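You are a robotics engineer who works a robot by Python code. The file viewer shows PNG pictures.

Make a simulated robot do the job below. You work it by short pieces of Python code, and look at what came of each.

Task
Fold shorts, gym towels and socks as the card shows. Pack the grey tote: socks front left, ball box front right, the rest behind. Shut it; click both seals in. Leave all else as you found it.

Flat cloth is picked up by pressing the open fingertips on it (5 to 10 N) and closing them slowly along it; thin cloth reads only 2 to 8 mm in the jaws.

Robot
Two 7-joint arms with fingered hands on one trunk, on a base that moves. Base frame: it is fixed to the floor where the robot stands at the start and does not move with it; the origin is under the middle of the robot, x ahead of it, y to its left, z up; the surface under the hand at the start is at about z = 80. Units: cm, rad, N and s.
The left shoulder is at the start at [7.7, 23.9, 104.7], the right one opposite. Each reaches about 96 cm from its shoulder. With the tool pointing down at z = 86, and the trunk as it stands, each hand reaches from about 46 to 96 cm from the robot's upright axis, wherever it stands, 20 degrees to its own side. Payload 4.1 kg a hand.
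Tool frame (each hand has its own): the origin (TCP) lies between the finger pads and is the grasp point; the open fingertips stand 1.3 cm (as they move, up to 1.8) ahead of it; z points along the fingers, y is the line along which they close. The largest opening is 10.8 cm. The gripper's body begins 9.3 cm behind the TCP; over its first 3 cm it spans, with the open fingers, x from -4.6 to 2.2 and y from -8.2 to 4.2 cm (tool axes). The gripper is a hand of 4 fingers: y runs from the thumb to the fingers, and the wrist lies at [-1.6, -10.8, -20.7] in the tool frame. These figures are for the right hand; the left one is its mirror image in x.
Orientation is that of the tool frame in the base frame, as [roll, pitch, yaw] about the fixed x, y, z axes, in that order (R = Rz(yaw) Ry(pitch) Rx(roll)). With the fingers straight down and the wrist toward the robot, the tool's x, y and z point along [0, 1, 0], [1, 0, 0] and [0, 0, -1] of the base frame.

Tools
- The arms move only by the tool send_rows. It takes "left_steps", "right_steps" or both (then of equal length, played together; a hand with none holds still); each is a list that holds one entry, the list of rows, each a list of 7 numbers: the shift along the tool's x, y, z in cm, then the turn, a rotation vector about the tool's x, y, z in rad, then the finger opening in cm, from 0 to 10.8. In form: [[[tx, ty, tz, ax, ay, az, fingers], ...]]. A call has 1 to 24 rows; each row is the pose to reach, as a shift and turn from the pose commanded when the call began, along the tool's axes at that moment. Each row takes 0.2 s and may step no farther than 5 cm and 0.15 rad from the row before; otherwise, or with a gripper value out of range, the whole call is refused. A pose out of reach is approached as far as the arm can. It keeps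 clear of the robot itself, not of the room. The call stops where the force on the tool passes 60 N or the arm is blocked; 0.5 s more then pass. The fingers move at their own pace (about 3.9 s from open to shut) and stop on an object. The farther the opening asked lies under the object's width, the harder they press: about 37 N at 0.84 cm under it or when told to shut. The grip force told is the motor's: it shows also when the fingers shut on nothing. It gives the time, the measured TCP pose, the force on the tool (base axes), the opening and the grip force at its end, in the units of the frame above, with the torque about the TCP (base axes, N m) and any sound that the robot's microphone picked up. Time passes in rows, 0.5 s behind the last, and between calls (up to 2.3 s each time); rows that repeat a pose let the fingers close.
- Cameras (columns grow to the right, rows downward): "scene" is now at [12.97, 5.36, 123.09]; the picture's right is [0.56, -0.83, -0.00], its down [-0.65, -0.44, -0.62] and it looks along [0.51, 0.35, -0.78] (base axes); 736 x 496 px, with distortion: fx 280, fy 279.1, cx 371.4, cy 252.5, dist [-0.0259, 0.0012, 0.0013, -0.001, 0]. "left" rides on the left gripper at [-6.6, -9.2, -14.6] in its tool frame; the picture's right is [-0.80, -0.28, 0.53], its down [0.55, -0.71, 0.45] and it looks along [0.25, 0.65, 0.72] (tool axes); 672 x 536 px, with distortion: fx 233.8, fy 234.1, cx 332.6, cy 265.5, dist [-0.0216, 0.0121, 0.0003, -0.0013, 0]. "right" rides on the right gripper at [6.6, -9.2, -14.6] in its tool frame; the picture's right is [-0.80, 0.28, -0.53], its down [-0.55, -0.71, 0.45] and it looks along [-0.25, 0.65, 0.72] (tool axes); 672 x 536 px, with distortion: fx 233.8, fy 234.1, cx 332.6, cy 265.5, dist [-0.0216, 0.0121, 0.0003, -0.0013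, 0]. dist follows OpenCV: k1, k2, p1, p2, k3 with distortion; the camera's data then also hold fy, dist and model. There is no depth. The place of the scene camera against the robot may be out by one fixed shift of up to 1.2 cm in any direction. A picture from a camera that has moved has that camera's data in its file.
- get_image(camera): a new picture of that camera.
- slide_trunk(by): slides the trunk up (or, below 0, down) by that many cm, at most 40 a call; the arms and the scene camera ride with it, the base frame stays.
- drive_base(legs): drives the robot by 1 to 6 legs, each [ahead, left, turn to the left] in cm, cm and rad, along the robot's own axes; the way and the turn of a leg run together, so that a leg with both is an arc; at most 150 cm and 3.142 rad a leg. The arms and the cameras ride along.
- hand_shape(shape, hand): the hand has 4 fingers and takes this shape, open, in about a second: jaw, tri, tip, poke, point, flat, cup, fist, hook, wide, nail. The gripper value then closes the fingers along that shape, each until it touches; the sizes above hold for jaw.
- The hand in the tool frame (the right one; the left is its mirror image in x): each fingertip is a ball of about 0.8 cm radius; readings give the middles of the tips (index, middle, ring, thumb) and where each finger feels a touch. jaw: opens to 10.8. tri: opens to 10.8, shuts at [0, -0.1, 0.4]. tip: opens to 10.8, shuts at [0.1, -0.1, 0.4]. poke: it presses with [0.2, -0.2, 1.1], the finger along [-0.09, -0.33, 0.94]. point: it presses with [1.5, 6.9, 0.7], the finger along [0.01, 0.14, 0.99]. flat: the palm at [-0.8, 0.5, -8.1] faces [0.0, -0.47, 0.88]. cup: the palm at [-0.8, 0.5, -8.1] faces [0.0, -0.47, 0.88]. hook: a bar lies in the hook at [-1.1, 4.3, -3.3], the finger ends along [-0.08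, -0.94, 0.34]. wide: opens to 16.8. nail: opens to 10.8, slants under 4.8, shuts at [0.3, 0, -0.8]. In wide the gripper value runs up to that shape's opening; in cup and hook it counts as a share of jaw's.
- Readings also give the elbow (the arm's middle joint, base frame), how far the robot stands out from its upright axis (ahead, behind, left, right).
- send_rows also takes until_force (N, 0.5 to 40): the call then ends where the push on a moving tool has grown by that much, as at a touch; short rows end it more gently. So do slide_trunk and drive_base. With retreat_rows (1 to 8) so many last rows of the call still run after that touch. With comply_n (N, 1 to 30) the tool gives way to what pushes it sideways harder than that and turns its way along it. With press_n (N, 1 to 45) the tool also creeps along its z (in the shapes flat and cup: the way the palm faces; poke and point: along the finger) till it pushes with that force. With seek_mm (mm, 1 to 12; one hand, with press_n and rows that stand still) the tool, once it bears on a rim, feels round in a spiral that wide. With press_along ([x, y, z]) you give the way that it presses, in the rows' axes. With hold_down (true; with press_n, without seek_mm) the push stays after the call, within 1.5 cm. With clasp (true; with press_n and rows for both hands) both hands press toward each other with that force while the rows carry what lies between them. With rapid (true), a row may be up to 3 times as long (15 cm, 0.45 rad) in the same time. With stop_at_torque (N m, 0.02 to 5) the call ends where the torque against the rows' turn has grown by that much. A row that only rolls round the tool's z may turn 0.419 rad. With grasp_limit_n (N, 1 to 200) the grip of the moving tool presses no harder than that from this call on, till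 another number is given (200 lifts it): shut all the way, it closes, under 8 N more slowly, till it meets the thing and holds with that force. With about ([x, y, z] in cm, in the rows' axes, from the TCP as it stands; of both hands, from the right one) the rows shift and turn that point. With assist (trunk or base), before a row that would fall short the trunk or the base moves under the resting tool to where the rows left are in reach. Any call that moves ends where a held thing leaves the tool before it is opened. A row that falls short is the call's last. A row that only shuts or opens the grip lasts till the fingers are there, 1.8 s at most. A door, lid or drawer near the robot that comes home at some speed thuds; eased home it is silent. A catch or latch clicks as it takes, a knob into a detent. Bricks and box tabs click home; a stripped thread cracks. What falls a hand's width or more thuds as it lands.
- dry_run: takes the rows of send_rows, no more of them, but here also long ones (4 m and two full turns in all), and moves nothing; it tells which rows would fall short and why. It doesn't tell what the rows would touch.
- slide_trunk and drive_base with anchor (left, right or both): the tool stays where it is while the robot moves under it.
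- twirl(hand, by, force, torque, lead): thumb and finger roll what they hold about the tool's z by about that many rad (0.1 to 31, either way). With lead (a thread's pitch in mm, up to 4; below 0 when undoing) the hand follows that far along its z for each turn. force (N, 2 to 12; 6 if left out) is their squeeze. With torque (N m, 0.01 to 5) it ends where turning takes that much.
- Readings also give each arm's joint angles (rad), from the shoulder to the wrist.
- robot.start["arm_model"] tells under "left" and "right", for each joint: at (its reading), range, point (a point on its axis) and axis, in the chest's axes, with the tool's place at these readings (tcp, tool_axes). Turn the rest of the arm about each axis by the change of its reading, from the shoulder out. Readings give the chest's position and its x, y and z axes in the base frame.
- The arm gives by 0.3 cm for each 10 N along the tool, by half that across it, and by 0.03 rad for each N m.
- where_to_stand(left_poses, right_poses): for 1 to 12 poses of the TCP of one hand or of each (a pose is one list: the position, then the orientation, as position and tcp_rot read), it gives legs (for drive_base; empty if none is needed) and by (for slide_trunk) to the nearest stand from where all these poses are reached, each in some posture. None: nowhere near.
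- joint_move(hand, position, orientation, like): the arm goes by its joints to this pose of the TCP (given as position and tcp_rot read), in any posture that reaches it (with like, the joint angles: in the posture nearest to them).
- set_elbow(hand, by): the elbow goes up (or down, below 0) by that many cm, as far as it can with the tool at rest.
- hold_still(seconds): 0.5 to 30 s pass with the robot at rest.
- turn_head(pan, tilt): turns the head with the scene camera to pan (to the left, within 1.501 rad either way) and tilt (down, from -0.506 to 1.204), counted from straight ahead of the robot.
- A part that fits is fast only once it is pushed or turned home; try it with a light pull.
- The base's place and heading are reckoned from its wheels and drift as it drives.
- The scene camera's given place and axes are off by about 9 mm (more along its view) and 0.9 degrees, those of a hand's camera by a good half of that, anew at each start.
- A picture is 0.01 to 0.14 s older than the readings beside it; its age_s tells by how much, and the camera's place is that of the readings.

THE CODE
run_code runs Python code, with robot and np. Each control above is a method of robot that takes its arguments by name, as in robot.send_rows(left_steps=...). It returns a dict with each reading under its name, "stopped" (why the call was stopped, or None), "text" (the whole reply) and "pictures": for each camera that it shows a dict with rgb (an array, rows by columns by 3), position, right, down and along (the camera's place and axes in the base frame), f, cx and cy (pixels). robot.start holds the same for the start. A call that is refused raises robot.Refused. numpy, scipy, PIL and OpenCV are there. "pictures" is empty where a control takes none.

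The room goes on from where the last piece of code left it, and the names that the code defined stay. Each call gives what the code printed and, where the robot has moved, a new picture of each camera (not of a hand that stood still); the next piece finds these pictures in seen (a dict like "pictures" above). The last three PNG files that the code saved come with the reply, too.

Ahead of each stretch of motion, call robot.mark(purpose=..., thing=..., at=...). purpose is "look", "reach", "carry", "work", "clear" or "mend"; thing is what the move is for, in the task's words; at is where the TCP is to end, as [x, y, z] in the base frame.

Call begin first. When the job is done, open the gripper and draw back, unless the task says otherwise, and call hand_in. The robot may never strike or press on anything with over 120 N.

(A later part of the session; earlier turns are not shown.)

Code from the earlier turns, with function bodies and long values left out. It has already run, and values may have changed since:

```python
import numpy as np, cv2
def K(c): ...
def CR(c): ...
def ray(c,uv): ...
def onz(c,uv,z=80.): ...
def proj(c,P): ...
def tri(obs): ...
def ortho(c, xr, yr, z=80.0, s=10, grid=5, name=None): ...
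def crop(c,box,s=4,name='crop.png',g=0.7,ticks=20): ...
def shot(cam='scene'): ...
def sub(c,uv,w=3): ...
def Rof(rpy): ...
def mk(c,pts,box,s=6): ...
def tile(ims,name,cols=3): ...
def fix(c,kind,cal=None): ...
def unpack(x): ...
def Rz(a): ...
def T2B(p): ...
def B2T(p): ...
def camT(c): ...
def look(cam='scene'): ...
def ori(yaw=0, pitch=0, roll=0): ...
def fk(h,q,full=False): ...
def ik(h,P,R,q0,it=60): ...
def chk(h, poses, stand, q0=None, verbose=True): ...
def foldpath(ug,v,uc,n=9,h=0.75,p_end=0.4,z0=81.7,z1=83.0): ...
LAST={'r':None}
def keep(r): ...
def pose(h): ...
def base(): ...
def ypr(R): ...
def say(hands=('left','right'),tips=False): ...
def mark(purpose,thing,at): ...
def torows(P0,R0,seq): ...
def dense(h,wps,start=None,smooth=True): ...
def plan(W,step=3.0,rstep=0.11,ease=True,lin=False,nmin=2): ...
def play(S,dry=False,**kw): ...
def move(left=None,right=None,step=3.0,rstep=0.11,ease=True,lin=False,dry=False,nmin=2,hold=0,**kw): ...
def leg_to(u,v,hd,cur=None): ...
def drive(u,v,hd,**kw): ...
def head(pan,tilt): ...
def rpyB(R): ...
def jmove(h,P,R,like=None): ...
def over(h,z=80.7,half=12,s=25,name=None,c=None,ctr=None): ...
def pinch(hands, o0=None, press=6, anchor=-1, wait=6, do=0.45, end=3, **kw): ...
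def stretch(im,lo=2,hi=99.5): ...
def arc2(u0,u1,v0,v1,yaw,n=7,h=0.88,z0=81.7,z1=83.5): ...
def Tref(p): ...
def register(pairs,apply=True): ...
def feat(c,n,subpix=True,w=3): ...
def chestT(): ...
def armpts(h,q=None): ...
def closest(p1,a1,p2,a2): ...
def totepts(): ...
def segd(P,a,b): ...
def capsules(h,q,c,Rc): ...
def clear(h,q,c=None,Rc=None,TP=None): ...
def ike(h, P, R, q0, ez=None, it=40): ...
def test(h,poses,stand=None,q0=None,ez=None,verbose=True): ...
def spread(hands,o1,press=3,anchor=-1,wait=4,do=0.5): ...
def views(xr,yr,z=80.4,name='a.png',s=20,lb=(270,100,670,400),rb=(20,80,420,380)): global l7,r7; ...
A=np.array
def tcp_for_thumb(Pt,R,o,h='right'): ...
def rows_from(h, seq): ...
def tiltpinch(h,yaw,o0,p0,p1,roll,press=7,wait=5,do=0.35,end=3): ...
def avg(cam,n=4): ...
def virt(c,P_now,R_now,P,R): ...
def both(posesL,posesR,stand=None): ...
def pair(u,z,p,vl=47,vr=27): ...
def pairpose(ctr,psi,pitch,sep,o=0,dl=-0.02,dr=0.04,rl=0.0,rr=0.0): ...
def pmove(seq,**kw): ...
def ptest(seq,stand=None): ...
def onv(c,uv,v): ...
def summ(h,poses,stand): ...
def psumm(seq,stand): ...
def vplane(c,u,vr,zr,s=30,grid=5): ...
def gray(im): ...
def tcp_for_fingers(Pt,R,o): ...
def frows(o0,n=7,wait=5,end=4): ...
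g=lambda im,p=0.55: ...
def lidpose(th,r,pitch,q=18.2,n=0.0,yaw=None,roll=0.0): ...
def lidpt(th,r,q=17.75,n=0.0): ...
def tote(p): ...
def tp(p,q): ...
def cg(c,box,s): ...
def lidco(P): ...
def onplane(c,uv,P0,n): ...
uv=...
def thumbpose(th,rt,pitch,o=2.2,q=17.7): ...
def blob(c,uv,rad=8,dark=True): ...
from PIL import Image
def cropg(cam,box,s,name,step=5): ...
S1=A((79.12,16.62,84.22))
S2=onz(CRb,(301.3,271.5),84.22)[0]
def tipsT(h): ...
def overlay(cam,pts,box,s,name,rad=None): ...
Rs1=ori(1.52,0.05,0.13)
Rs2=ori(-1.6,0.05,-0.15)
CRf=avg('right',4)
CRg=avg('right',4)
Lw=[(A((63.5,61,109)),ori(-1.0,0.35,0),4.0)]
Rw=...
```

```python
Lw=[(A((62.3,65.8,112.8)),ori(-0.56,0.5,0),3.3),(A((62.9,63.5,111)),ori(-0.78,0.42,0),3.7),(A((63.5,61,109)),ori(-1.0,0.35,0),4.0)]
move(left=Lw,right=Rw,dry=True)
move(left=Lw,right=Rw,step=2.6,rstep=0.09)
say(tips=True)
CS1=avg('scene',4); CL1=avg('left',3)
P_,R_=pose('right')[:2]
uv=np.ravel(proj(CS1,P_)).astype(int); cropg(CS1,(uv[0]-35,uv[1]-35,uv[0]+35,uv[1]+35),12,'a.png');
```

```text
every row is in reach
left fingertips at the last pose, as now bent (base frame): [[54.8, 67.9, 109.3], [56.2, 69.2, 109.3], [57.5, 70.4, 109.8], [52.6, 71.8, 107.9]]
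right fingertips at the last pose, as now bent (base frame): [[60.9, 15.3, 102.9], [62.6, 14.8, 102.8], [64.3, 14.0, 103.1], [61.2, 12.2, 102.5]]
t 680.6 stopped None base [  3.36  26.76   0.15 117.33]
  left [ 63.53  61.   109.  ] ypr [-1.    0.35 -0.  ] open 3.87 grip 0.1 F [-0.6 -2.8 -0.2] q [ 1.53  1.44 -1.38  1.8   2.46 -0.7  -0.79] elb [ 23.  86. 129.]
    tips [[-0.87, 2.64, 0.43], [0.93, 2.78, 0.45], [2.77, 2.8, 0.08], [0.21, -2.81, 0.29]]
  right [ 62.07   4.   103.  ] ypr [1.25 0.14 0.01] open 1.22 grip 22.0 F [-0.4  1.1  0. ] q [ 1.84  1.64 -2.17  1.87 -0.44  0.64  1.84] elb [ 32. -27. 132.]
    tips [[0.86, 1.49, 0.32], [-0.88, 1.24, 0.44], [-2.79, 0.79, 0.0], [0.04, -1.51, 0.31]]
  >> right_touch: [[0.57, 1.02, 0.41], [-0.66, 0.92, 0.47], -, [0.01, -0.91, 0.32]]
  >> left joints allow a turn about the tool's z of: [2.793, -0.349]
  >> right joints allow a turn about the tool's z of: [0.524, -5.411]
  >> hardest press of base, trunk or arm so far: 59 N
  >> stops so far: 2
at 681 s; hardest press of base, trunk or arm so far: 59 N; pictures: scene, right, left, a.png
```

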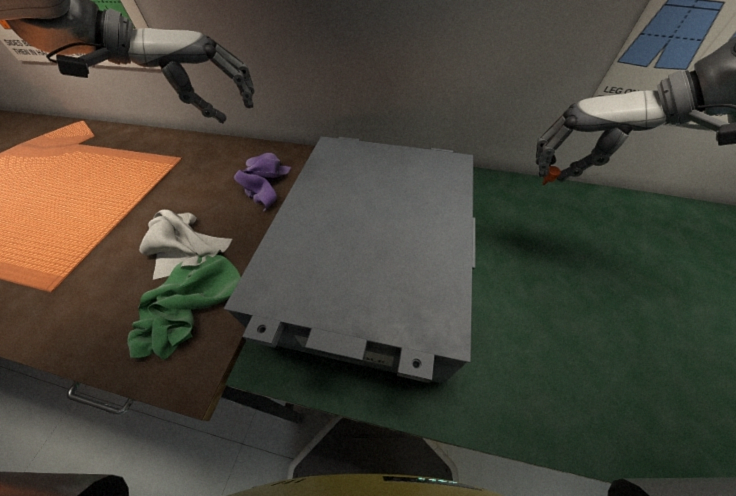

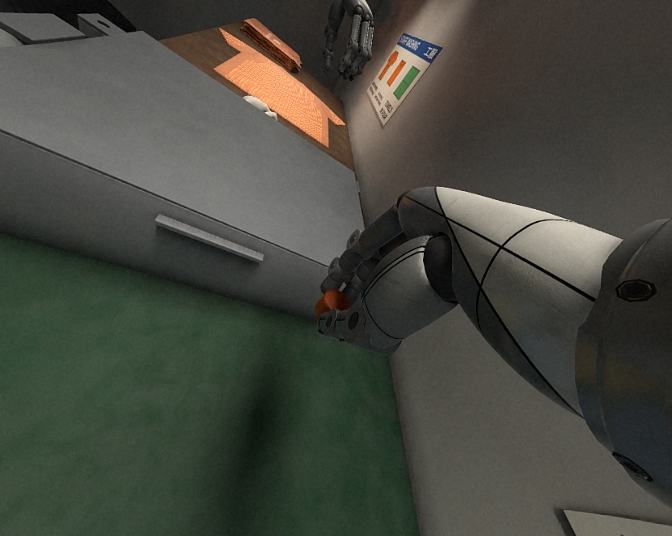

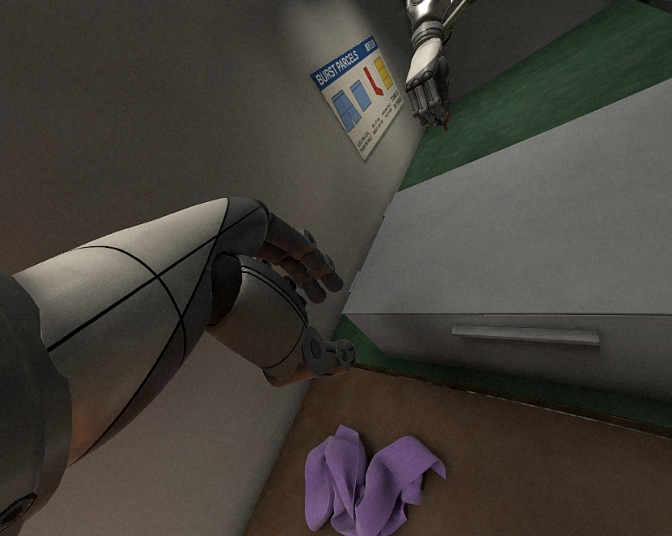

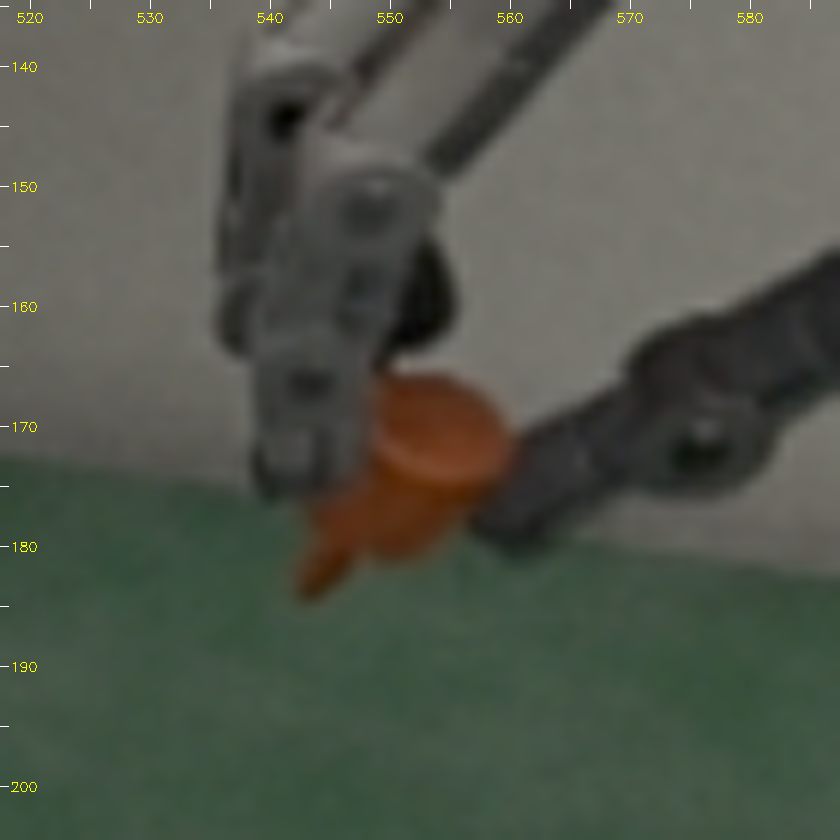

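```python
mark('reach','second seal',(72,37,109))
drive(3.3,26.5,-0.22)
say()
pl=[(A((79.5,28,101)),ori(-1.52,0.2,-0.1),3.8),(A((80.8,23.5,94)),ori(-1.6,0.08,-0.15),3.8),(A((79.6,22.3,87)),Rs2,3.6),(A((78.95,22.25,84)),Rs2,3.4)]
move(left=pl,dry=True)
```

```text
t 682.8 stopped None base [  3.11  26.46  -0.22 117.33]
  left [ 71.84  36.07 108.99] ypr [-1.38  0.35 -0.  ] open 3.87 grip 0.0 F [-1.9 -2.3  0.2] q [ 1.53  1.44 -1.38  1.81  2.46 -0.7  -0.79] elb [ 43.  74. 129.]
  right [ 49.43 -16.35 103.04] ypr [0.87 0.15 0.  ] open 1.22 grip 22.2 F [-0.3  1.6  0.3] q [ 1.84  1.65 -2.17  1.87 -0.44  0.63  1.84] elb [ 10. -34. 132.]
  >> right_touch: [[0.59, 1.0, 0.34], [-0.68, 0.87, 0.5], -, [-0.02, -0.87, 0.32]]
  >> hardest press of base, trunk or arm so far: 59 N
  >> stops so far: 2
every row is in reach
left fingertips at the last pose, as now bent (base frame): [[74.7, 31.4, 83.8], [76.4, 31.6, 83.5], [78.4, 31.8, 83.7], [75.1, 37.0, 83.5]]
at 683 s; hardest press of base, trunk or arm so far: 59 N; pictures: scene, right, left
```

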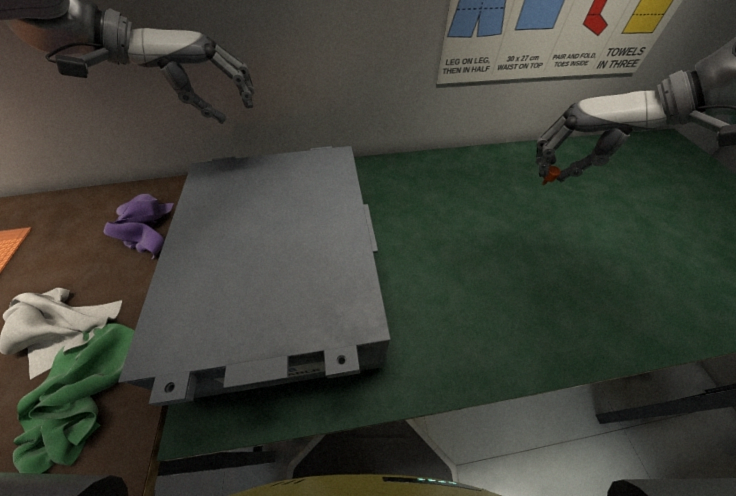

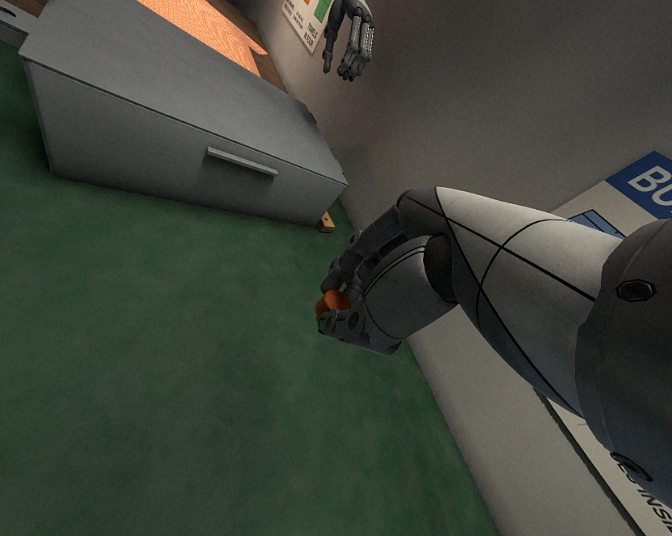

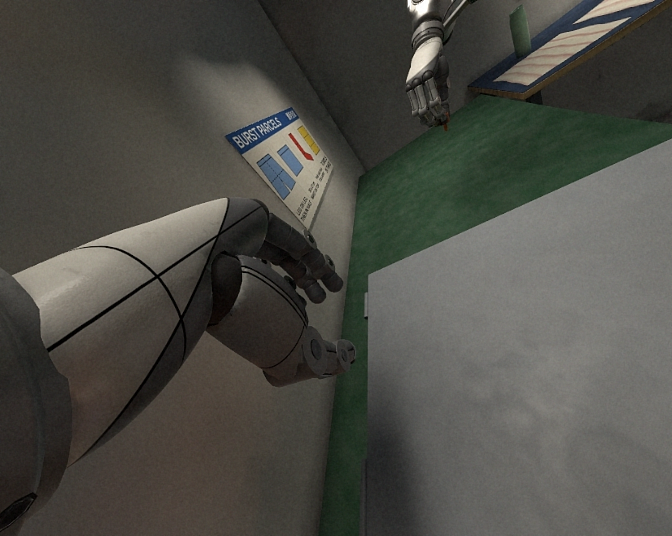

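```python
mark('reach','second seal',(80.4,24.5,98))
move(left=[(A((78.5,29,103)),ori(-1.52,0.2,-0.1),3.8),(A((80.4,24.5,98)),ori(-1.6,0.08,-0.15),3.8)],step=2.2,rstep=0.08)
say(('left',),tips=True)
CLa=avg('left',4)
overlay(CLa,[S1-A((0,0,1.77)),S2,S2-A((0,0,1.77)),(75.98,15.28,95.2)]+tipsT('left'),(290,250,410,400),7,'c.png');
```

```text
t 685.5 stopped None base [  3.1   26.46  -0.22 117.34]
  left [80.41 24.44 98.06] ypr [-1.6   0.08 -0.15] open 3.72 grip 0.0 F [-2.  -0.9 -0.2] q [ 1.52  0.77 -1.39  0.99  2.38 -1.19 -0.96] elb [ 55.  53. 123.]
    tips [[-0.93, 2.65, 0.5], [0.87, 2.56, 0.51], [2.77, 2.8, 0.08], [0.17, -2.65, 0.34]]
  >> right_touch: [[0.58, 0.98, 0.35], [-0.53, 0.85, 0.62], -, [0.0, -1.03, 0.3]]
  >> left joints allow a turn about the tool's z of: [0.349, -3.142]
  >> hardest press of base, trunk or arm so far: 59 N
  >> stops so far: 2
at 686 s; hardest press of base, trunk or arm so far: 59 N; pictures: scene, left, c.png
```

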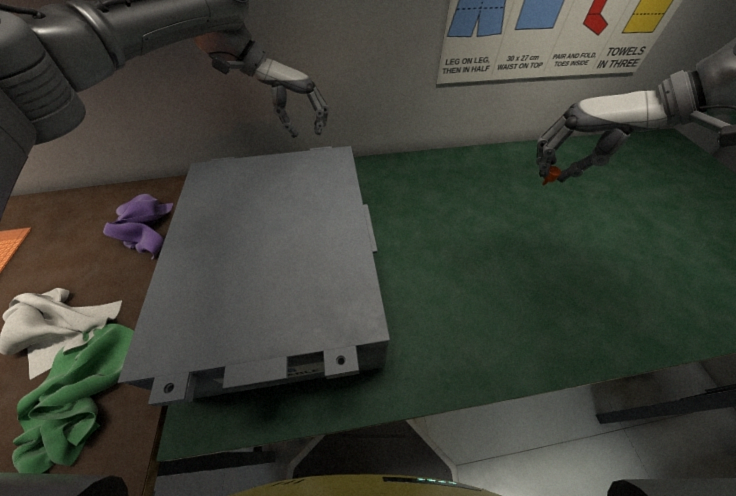

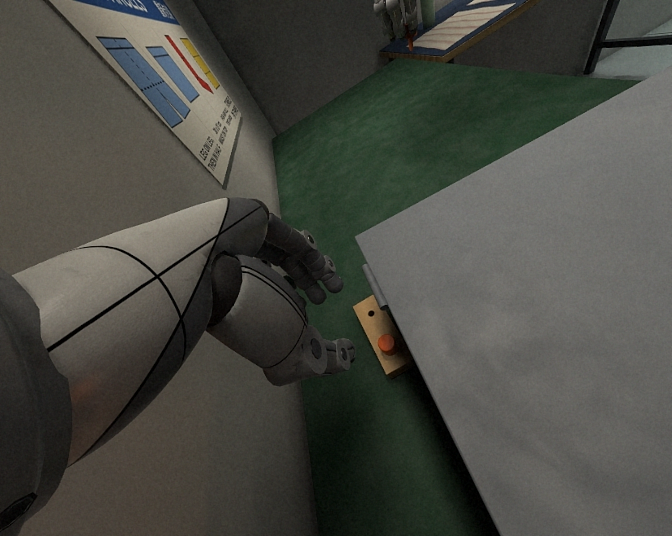

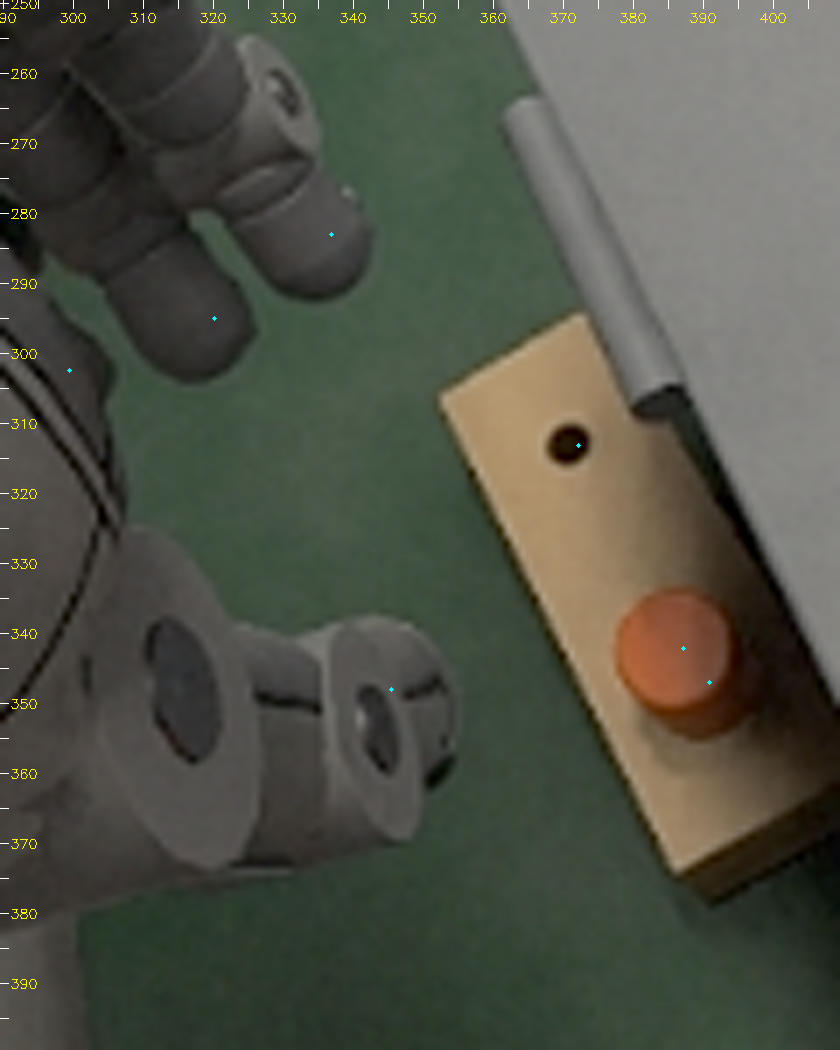

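```python
Rs2=ori(-1.61,0.05,-0.15)
mark('reach','second seal',(79.9,22.4,89.5))
move(left=[(A((79.9,22.4,89.5)),Rs2,3.6)],step=1.8,rstep=0.05)
say(('left',),tips=True)
CLb=avg('left',4)
overlay(CLb,[S1-A((0,0,1.77)),S2,S2-A((0,0,1.77)),(75.98,15.28,95.2)]+tipsT('left'),(290,240,410,390),7,'c.png');
```

```text
t 687.4 stopped None base [  3.1   26.46  -0.22 117.28]
  left [79.95 22.34 89.44] ypr [-1.61  0.05 -0.15] open 3.61 grip 0.0 F [-2.1 -1.   1.1] q [ 1.44  0.66 -1.41  0.92  2.34 -1.11 -1.02] elb [ 56.  50. 118.]
    tips [[-0.9, 2.55, 0.34], [0.87, 2.56, 0.51], [2.82, 2.74, -0.02], [0.17, -2.65, 0.34]]
  >> right_touch: [[0.61, 1.07, 0.43], [-0.48, 0.93, 0.6], -, [-0.04, -1.04, 0.25]]
  >> left joints allow a turn about the tool's z of: [0.175, -1.047]
  >> hardest press of base, trunk or arm so far: 59 N
  >> stops so far: 2
at 687 s; hardest press of base, trunk or arm so far: 59 N; pictures: scene, left, c.png
```

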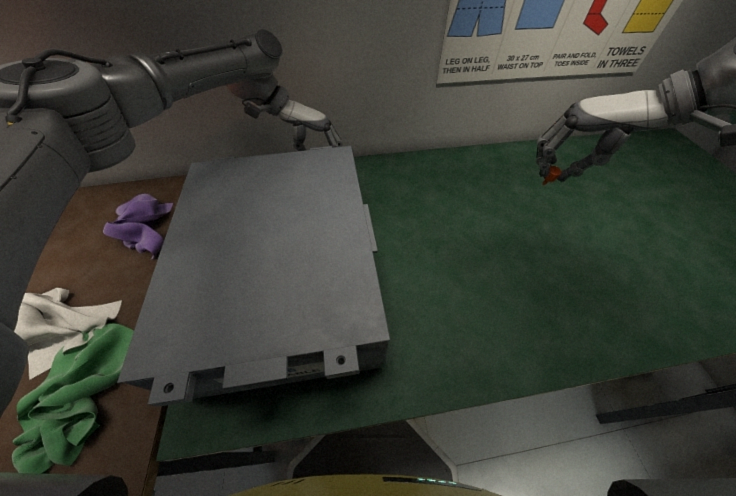

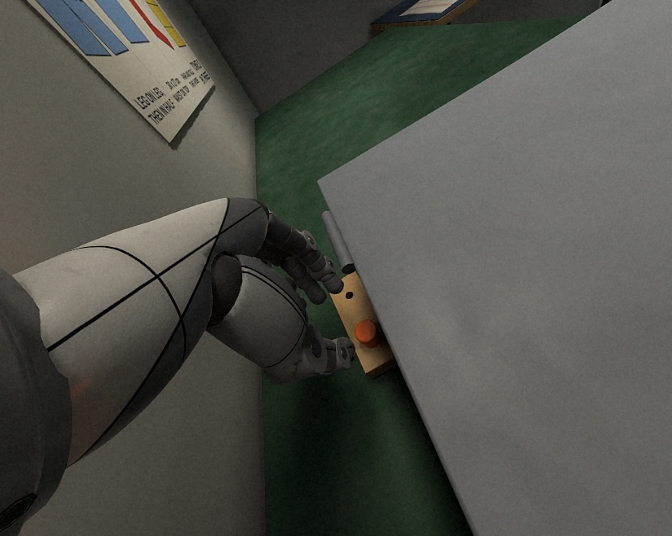

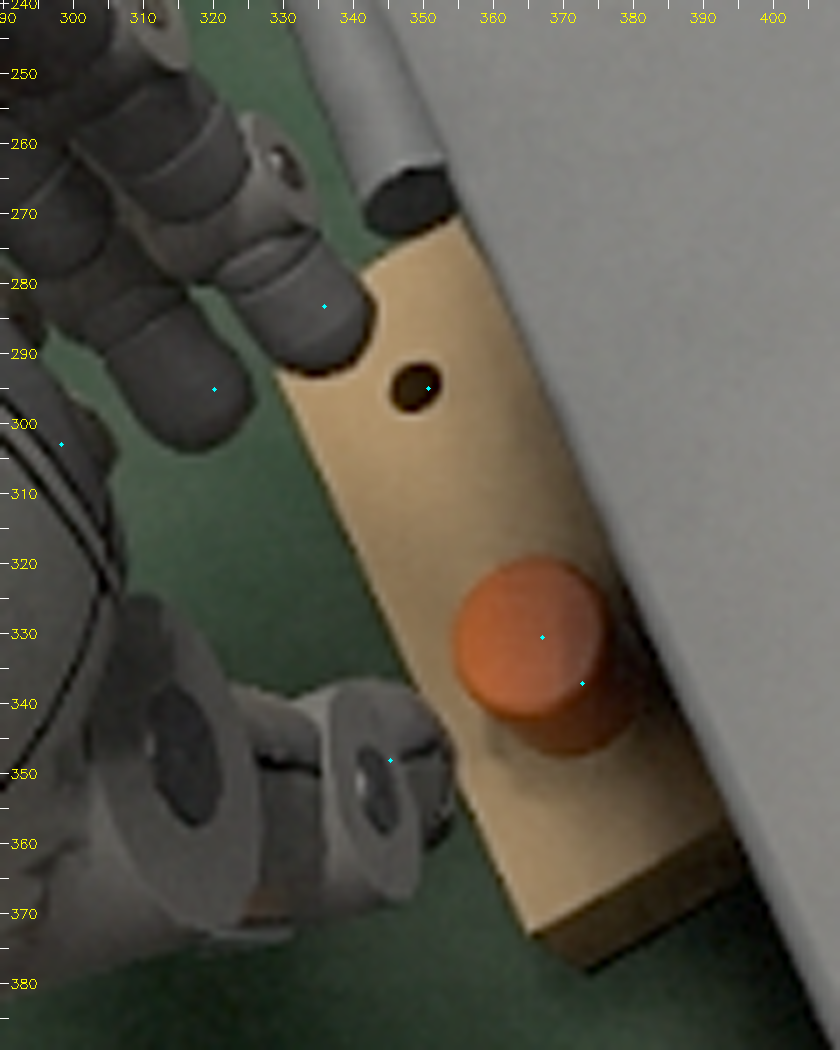

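```python
mark('reach','second seal',(79.0,22.25,84.1))
move(left=[(A((79.1,22.28,86.0)),Rs2,3.5),(A((79.0,22.28,84.12)),Rs2,3.3)],step=0.9,rstep=0.05,until_force=7)
say(('left',),tips=True)
CLc=avg('left',4)
overlay(CLc,[S1-A((0,0,1.77)),S2,S2-A((0,0,1.77))]+tipsT('left'),(280,240,400,390),7,'c.png');
```

```text
t 690.3 stopped None base [  3.11  26.46  -0.22 117.28]
  left [78.95 22.37 84.2 ] ypr [-1.61  0.05 -0.15] open 3.33 grip 0.1 F [-2.1 -1.2 -0.7] q [ 1.36  0.64 -1.41  0.93  2.29 -1.06 -1.04] elb [ 55.  50. 115.]
    tips [[-0.92, 2.47, 0.3], [1.09, 2.55, 0.55], [2.81, 2.48, 0.05], [0.23, -2.48, 0.34]]
  >> right_touch: [[0.53, 1.05, 0.39], [-0.56, 0.91, 0.57], -, [0.01, -1.13, 0.28]]
  >> left joints allow a turn about the tool's z of: [0.175, -0.873]
  >> hardest press of base, trunk or arm so far: 59 N
  >> stops so far: 2
at 690 s; hardest press of base, trunk or arm so far: 59 N; pictures: scene, left, c.png
```

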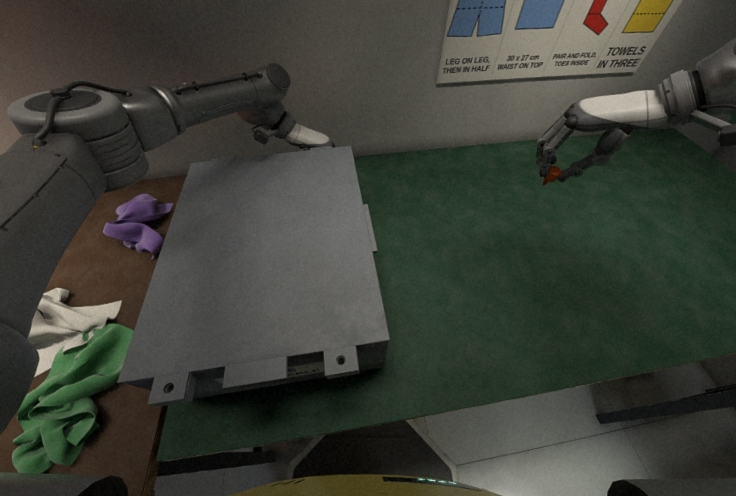

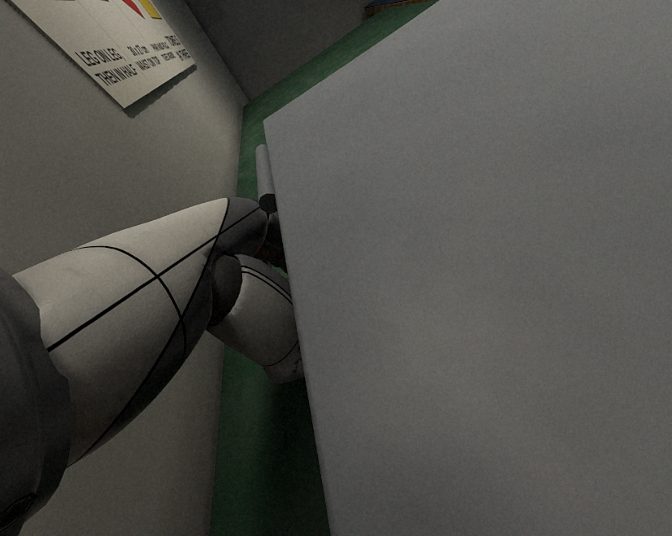

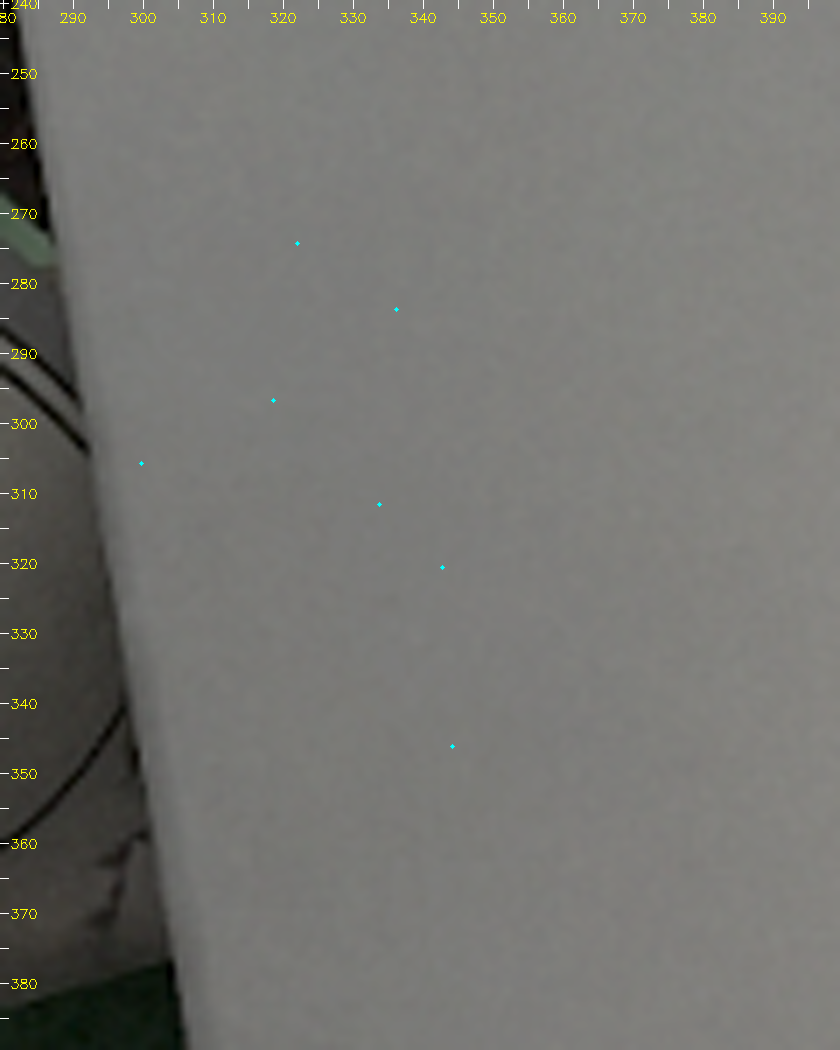

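```python
move(left=[(A((79.02,22.24,84.0)),Rs2,0.0)],hold=6,grasp_limit_n=22)
say(('left',),tips=True)
```

```text
t 692.6 stopped None base [  3.11  26.46  -0.22 117.28]
  left [79.06 22.3  84.04] ypr [-1.61  0.05 -0.15] open 0.96 grip 22.1 F [-1.6 -1.3  3. ] q [ 1.36  0.63 -1.4   0.92  2.29 -1.06 -1.05] elb [ 55.  50. 115.]
    tips [[-1.02, 1.31, 0.51], [0.98, 1.15, 0.4], [2.78, 0.58, 0.11], [0.03, -1.61, 0.22]]
  >> left_mean force: [-1.53, -2.47, 2.75]
  >> left_touch: [[-0.7, 0.91, 0.37], [0.62, 0.96, 0.5], -, [0.05, -1.0, 0.33]]
  >> right_mean force: [0.06, 1.92, -0.23]
  >> right_touch: [[0.6, 1.01, 0.47], [-0.61, 0.9, 0.59], -, [-0.05, -0.99, 0.27]]
  >> left joints allow a turn about the tool's z of: [0.175, -0.873]
  >> hardest press of base, trunk or arm so far: 59 N
  >> stops so far: 2
at 693 s; hardest press of base, trunk or arm so far: 59 N; pictures: scene, left
```

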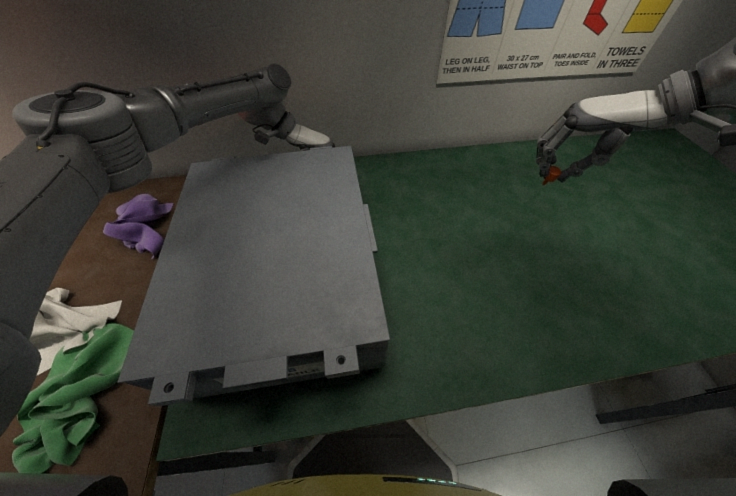

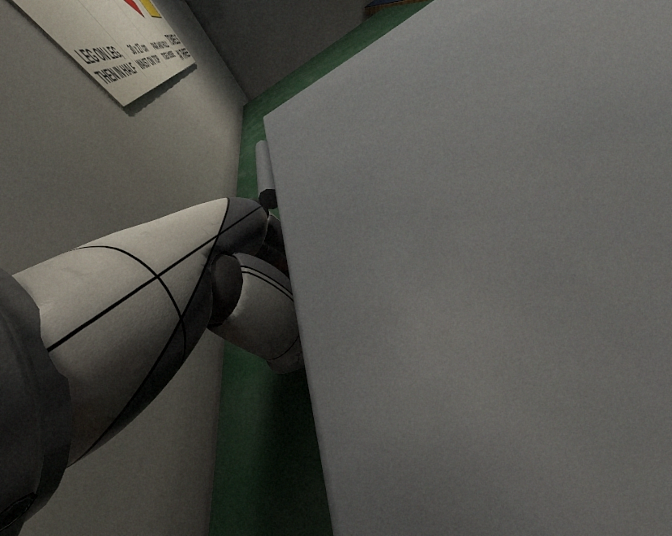

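```python
mark('carry','second seal',(80.2,24,100.5))
move(left=[(A((79.05,22.26,86.6)),Rs2,0.0)],step=0.8,until_force=12)
print(LAST['r']['stopped'])
if not LAST['r']['stopped']:
    move(left=[(A((79.9,22.6,90.5)),Rs2,0.0),(A((80.2,24,100.5)),ori(-1.55,0.08,-0.13),0.0)],step=2.2)
say(tips=True)
CLd=avg('left',4)
overlay(CLd,tipsT('left'),(280,240,400,390),7,'c.png');
```

```text
None
t 696.7 stopped None base [  3.11  26.46  -0.22 117.38]
  left [ 80.13  24.06 100.51] ypr [-1.55  0.08 -0.13] open 1.04 grip 15.6 F [-1.  -1.4 -0.7] q [ 1.56  0.82 -1.4   1.09  2.36 -1.11 -0.86] elb [ 55.  55. 124.]
    tips [[-0.91, 1.31, 0.51], [0.92, 1.23, 0.45], [2.78, 0.58, 0.11], [-0.04, -1.61, 0.31]]
  right [ 49.39 -16.41 103.04] ypr [0.87 0.15 0.  ] open 1.22 grip 22.2 F [-0.2  1.7  0.1] q [ 1.84  1.65 -2.17  1.88 -0.44  0.63  1.84] elb [ 10. -34. 132.]
    tips [[0.86, 1.49, 0.32], [-0.94, 1.26, 0.4], [-2.79, 0.79, 0.0], [0.04, -1.51, 0.31]]
  >> left_touch: [[-0.56, 0.86, 0.36], [0.57, 0.79, 0.63], -, [0.0, -1.06, 0.41]]
  >> right_touch: [[0.66, 0.98, 0.37], [-0.52, 0.91, 0.65], -, [-0.01, -1.07, 0.2]]
  >> left joints allow a turn about the tool's z of: [0.349, -3.142]
  >> hardest press of base, trunk or arm so far: 59 N
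  >> stops so far: 2
at 697 s; hardest press of base, trunk or arm so far: 59 N; pictures: scene, left, c.png
```

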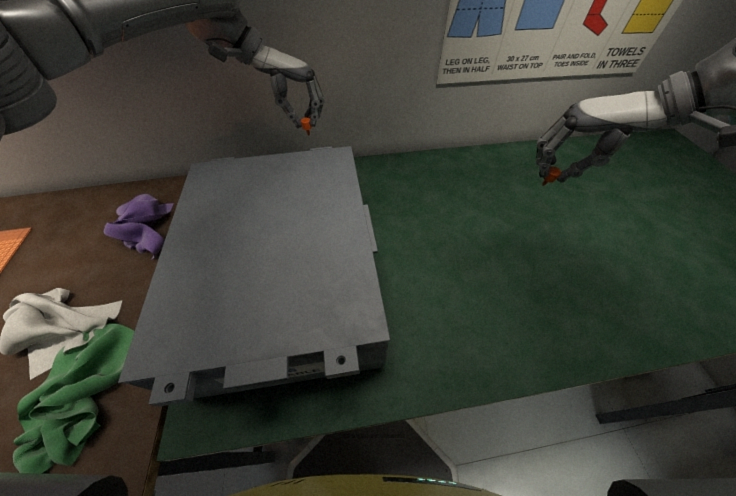

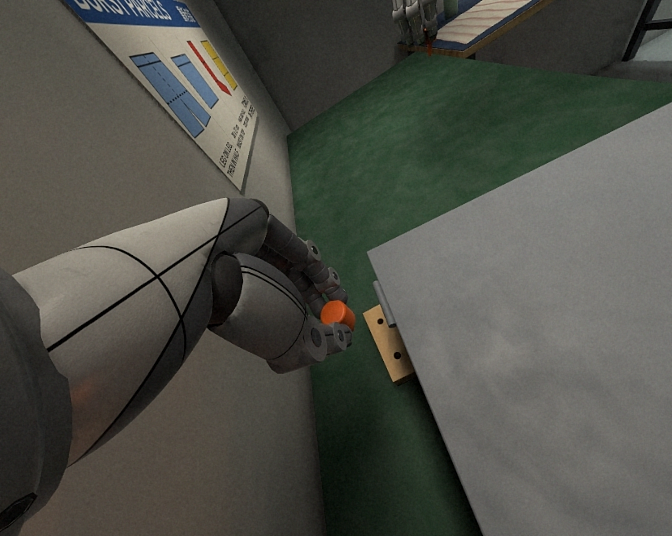

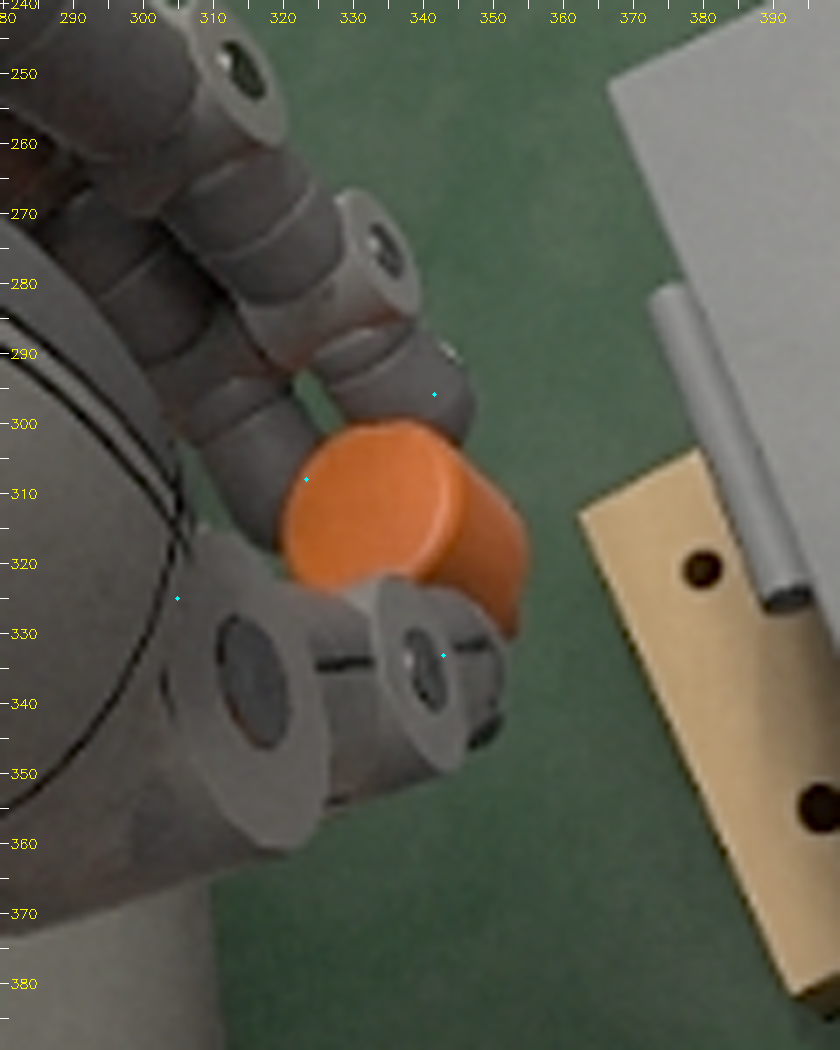

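```python
def rel(P,R,stand):
    # pose P,R as seen from 'stand' -> same relative pose at the present stand
    u,v,hd,cz=stand; b=base()
    def Rz_(a): return A([[np.cos(a),-np.sin(a),0],[np.sin(a),np.cos(a),0],[0,0,1]])
    d=Rz_(-hd)@(A(P,float)-A((u,v,cz)))
    return Rz_(b[2])@d+A((b[0],b[1],b[3])), Rz_(b[2]-hd)@R
HR=A((28.7,24.5,95.5)); HL=A((30.0,46.4,95.5))
for stnd in [(-20,35.5,-0.05,117.4),(-25,36,-0.05,117.4),(-20,35.5,-0.05,125),(-15,35.5,-0.05,125)]:
  for yw in (0.9,1.3):
    print('==',stnd,yw)
    Pr=[(HR+A((0,0,z)),ori(yw,0.05,0.13)) for z in (7,1.4)]
    Pl=[(HL+A((0,0,z)),ori(-yw-0.1,0.05,-0.15)) for z in (7,1.4)]
    test('right',Pr,stand=stnd); test('left',Pl,stand=stnd)
    move(left=[rel(p,R,stnd)+(0.0,) for p,R in Pl],right=[rel(p,R,stnd)+(0.0,) for p,R in Pr],dry=True)
```

```text
== (-20, 35.5, -0.05, 117.4) 0.9
right [ 28.7  24.5 102.5] err 0.0 margin 0.20 j2 elbow [ 10. -11. 141.] clear palm 10.5 fore 21.6
right [28.7 24.5 96.9] err 0.0 margin 0.18 j2 elbow [ 13. -10. 138.] clear palm 4.9 fore 16.5
left [ 30.   46.4 102.5] err 0.0 margin 0.10 j3 elbow [ 11.  82. 141.] clear palm 10.5 fore 23.0
left [30.  46.4 96.9] err 0.0 margin 0.13 j3 elbow [ 14.  84. 135.] clear palm 4.9 fore 17.4
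every row is in reach
left fingertips at the last pose, as now bent (base frame): [[49.9, 35.2, 96.4], [51.3, 36.2, 96.3], [52.6, 37.7, 96.3], [49.0, 38.1, 96.4]]
right fingertips at the last pose, as now bent (base frame): [[48.4, 16.6, 96.6], [49.7, 15.4, 96.4], [50.9, 13.8, 96.5], [47.3, 13.8, 96.4]]
== (-20, 35.5, -0.05, 117.4) 1.3
right [ 28.7  24.5 102.5] err 0.0 margin 0.43 j2 elbow [ 12. -13. 136.] clear palm 10.5 fore 20.3
right [28.7 24.5 96.9] err 0.0 margin 0.43 j2 elbow [ 14. -13. 133.] clear palm 4.9 fore 15.3
left [ 30.   46.4 102.5] err 0.0 margin 0.29 j3 elbow [ 14.  85. 133.] clear palm 10.5 fore 24.9
left [30.  46.4 96.9] err 0.0 margin 0.28 j3 elbow [ 15.  85. 131.] clear palm 4.9 fore 19.4
every row is in reach
left fingertips at the last pose, as now bent (base frame): [[49.3, 35.4, 96.4], [50.9, 35.7, 96.3], [52.7, 36.6, 96.3], [49.6, 38.4, 96.4]]
right fingertips at the last pose, as now bent (base frame): [[47.7, 16.5, 96.6], [49.4, 15.9, 96.4], [51.1, 14.9, 96.5], [47.8, 13.5, 96.4]]
== (-25, 36, -0.05, 117.4) 0.9
right [ 28.7  24.5 102.5] err 0.0 margin 0.27 j2 elbow [  7. -10. 139.] clear palm 10.5 fore 21.3
right [28.7 24.5 96.9] err 0.0 margin 0.28 j2 elbow [  9. -10. 136.] clear palm 4.9 fore 16.3
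left [ 30.   46.4 102.5] err 0.0 margin 0.27 j3 elbow [  9.  82. 139.] clear palm 10.5 fore 24.0
left [30.  46.4 96.9] err 0.0 margin 0.27 j3 elbow [ 11.  81. 137.] clear palm 4.9 fore 18.0
every row is in reach
left fingertips at the last pose, as now bent (base frame): [[54.9, 34.6, 96.5], [56.2, 35.6, 96.3], [57.6, 37.1, 96.3], [54.0, 37.5, 96.4]]
right fingertips at the last pose, as now bent (base frame): [[53.4, 16.0, 96.6], [54.7, 14.8, 96.4], [55.9, 13.2, 96.5], [52.3, 13.2, 96.4]]
== (-25, 36, -0.05, 117.4) 1.3
right [ 28.7  24.5 102.5] err 0.0 margin 0.46 j2 elbow [  9. -11. 135.] clear palm 10.5 fore 20.3
right [28.7 24.5 96.9] err 0.0 margin 0.47 j2 elbow [ 11. -11. 132.] clear palm 4.9 fore 15.3
left [ 30.   46.4 102.5] err 0.0 margin 0.48 j3 elbow [ 11.  84. 132.] clear palm 10.5 fore 25.1
left [30.  46.4 96.9] err 0.0 margin 0.47 j3 elbow [ 13.  83. 130.] clear palm 4.9 fore 19.7
every row is in reach
left fingertips at the last pose, as now bent (base frame): [[54.2, 34.8, 96.5], [55.9, 35.1, 96.3], [57.7, 36.0, 96.3], [54.6, 37.8, 96.4]]
right fingertips at the last pose, as now bent (base frame): [[52.7, 16.0, 96.6], [54.4, 15.4, 96.4], [56.1, 14.3, 96.5], [52.8, 12.9, 96.4]]
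== (-20, 35.5, -0.05, 125) 0.9
right [ 28.7  24.5 102.5] err 0.0 margin 0.17 j2 elbow [ 14. -10. 144.] clear palm 10.5 fore 21.3
right [28.7 24.5 96.9] err 0.0 margin 0.19 j2 elbow [ 17. -10. 140.] clear palm 4.9 fore 16.3
left [ 30.   46.4 102.5] err 0.0 margin 0.11 j2 elbow [ 17.  73. 151.] clear palm 10.5 fore 25.9
left [30.  46.4 96.9] err 0.0 margin 0.12 j2 elbow [ 20.  72. 147.] clear palm 4.9 fore 20.5
every row is in reach
left fingertips at the last pose, as now bent (base frame): [[49.9, 35.2, 88.8], [51.3, 36.2, 88.7], [52.6, 37.7, 88.7], [49.1, 38.1, 88.8]]
right fingertips at the last pose, as now bent (base frame): [[48.4, 16.6, 89.0], [49.7, 15.4, 88.8], [50.9, 13.8, 88.9], [47.3, 13.8, 88.9]]
== (-20, 35.5, -0.05, 125) 1.3
right [ 28.7  24.5 102.5] err 0.0 margin 0.41 j2 elbow [ 15. -13. 140.] clear palm 10.5 fore 20.3
right [28.7 24.5 96.9] err 0.0 margin 0.42 j2 elbow [ 16. -12. 135.] clear palm 4.9 fore 15.3
left [ 30.   46.4 102.5] err 0.0 margin 0.28 j3 elbow [ 16.  84. 138.] clear palm 10.5 fore 24.9
left [30.  46.4 96.9] err 0.0 margin 0.31 j3 elbow [ 18.  83. 136.] clear palm 4.9 fore 19.4
every row is in reach
left fingertips at the last pose, as now bent (base frame): [[49.3, 35.3, 88.8], [50.9, 35.7, 88.7], [52.7, 36.6, 88.7], [49.6, 38.3, 88.8]]
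right fingertips at the last pose, as now bent (base frame): [[47.7, 16.5, 89.0], [49.4, 15.9, 88.8], [51.1, 14.9, 88.9], [47.8, 13.5, 88.9]]
== (-15, 35.5, -0.05, 125) 0.9
right [ 28.7  24.5 102.5] err 0.0 margin 0.04 j2 elbow [ 18.  -9. 147.] clear palm 10.5 fore 21.5
right [28.7 24.5 96.9] err 0.0 margin 0.04 j2 elbow [ 22.  -8. 143.] clear palm 4.9 fore 16.5
left [ 30.   46.4 102.5] err 0.0 margin 0.01 j4 elbow [ 21.  72. 153.] clear palm 10.5 fore 26.1
left [30.  46.4 96.9] err 0.0 margin 0.05 j4 elbow [ 25.  72. 148.] clear palm 4.9 fore 20.7
every row is in reach
left fingertips at the last pose, as now bent (base frame): [[44.9, 35.3, 88.8], [46.3, 36.2, 88.7], [47.6, 37.8, 88.7], [44.1, 38.2, 88.8]]
right fingertips at the last pose, as now bent (base frame): [[43.4, 16.7, 89.0], [44.7, 15.5, 88.8], [45.9, 13.9, 88.9], [42.3, 13.9, 88.8]]
== (-15, 35.5, -0.05, 125) 1.3
right [ 28.7  24.5 102.5] err 0.0 margin 0.35 j2 elbow [ 18. -14. 141.] clear palm 10.5 fore 20.3
right [28.7 24.5 96.9] err 0.0 margin 0.36 j2 elbow [ 20. -13. 137.] clear palm 4.9 fore 15.3
left [ 30.   46.4 102.5] err 0.0 margin 0.11 j3 elbow [ 19.  85. 140.] clear palm 10.5 fore 24.4
left [30.  46.4 96.9] err 0.0 margin 0.14 j3 elbow [ 22.  84. 138.] clear palm 4.9 fore 18.7
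every row is in reach
left fingertips at the last pose, as now bent (base frame): [[44.3, 35.4, 88.8], [45.9, 35.8, 88.7], [47.7, 36.7, 88.7], [44.6, 38.4, 88.8]]
right fingertips at the last pose, as now bent (base frame): [[42.7, 16.6, 89.0], [44.4, 16.0, 88.8], [46.1, 15.0, 88.9], [42.8, 13.6, 88.8]]
at 697 s; hardest press of base, trunk or arm so far: 59 N; pictures: scene
```

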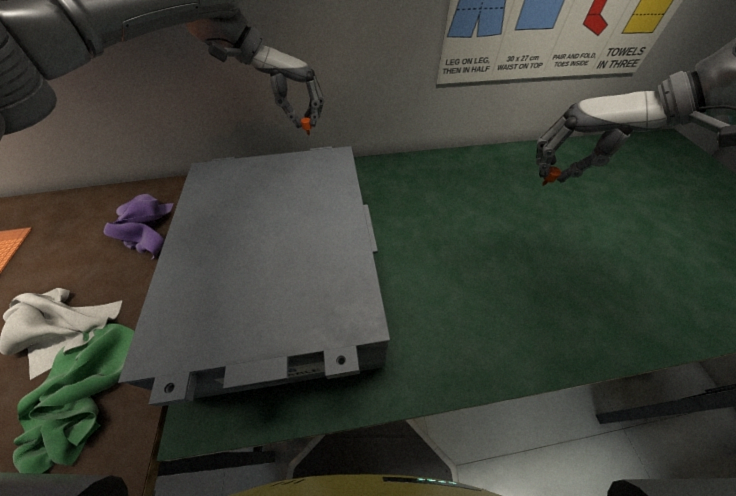

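```python
ST=(-21,35.7,-0.05,117.38)
RiR=ori(1.3,0.05,0.13); RiL=ori(-1.4,0.05,-0.15)
pR=rel(HR+A((0,-1.5,8.5)),RiR,ST); pL=rel(HL+A((0,1.5,8.5)),RiL,ST)
print(pR[0],pL[0])
P0r,R0r=pose('right')[:2]
mark('carry','both seals',tuple(HR+A((0,-1.5,8.5))))
move(left=[(A((77,26,104.5)),ori(-1.55,0.07,-0.13),0.0),pL+(0.0,)],right=[(P0r+0.2*(pR[0]-P0r)+A((0,0,1)),ori(0.93,0.13,0.03),0.0),pR+(0.0,)],step=3.0)
say()
drive(*ST[:3])
say(tips=True)
CS2=avg('scene',6); CL2=avg('left',4); CR2=avg('right',4)
Image.fromarray(CS2['rgb'].astype(np.uint8)).resize((1472,992),Image.LANCZOS).save('s.png')
```

```text
[ 49.91   5.47 104.  ] [ 55.44  29.78 104.  ]
t 700.4 stopped None base [  3.1   26.46  -0.22 117.28]
  left [ 55.49  29.85 103.9 ] ypr [-1.58  0.06 -0.15] open 0.83 grip 21.8 F [-1.3 -0.4  0. ] q [ 1.74  1.37 -1.6   2.21  2.24 -0.71 -0.39] elb [ 44.  71. 133.]
  right [ 49.98   5.49 103.91] ypr [1.13 0.05 0.13] open 1.3 grip 22.3 F [0.3 1.3 0.5] q [ 1.97  1.21 -2.14  1.98 -0.45  0.54  2.13] elb [ 25. -28. 137.]
  >> left_touch: [[-0.91, 0.74, 0.44], [0.65, 0.73, 0.48], -, [-0.15, -1.1, 0.44]]
  >> right_touch: [[0.57, 0.97, 0.36], [-0.49, 0.88, 0.6], -, [0.02, -1.03, 0.34]]
  >> left joints allow a turn about the tool's z of: [3.142, -3.665]
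  >> right joints allow a turn about the tool's z of: [0.524, -5.76]
  >> hardest press of base, trunk or arm so far: 59 N
  >> stops so far: 2
t 702.9 stopped None base [-20.87  35.64  -0.06 117.28]
  left [ 30.34  47.83 103.84] ypr [-1.41  0.05 -0.15] open 0.86 grip 22.4 F [-0.5 -2.1 -0.6] q [ 1.75  1.36 -1.6   2.21  2.23 -0.71 -0.38] elb [ 12.  87. 133.]
    tips [[-1.08, 1.17, 0.45], [0.99, 1.17, 0.47], [2.78, 0.58, 0.11], [-0.04, -1.61, 0.31]]
  right [ 28.9   22.92 103.9 ] ypr [1.3  0.05 0.13] open 1.3 grip 22.3 F [ 1.1 -0.5 -0.4] q [ 1.97  1.2  -2.14  1.98 -0.45  0.55  2.13] elb [ 10. -14. 137.]
    tips [[0.86, 1.49, 0.32], [-0.94, 1.26, 0.4], [-2.79, 0.79, 0.0], [-0.07, -1.63, 0.25]]
  >> left_touch: [[-0.71, 0.74, 0.4], [0.57, 0.75, 0.5], -, [-0.12, -1.08, 0.31]]
  >> right_touch: [[0.63, 1.05, 0.37], [-0.56, 0.91, 0.57], -, [0.01, -0.98, 0.28]]
  >> hardest press of base, trunk or arm so far: 59 N
  >> stops so far: 2
at 703 s; hardest press of base, trunk or arm so far: 59 N; pictures: scene, right, left, s.png
```

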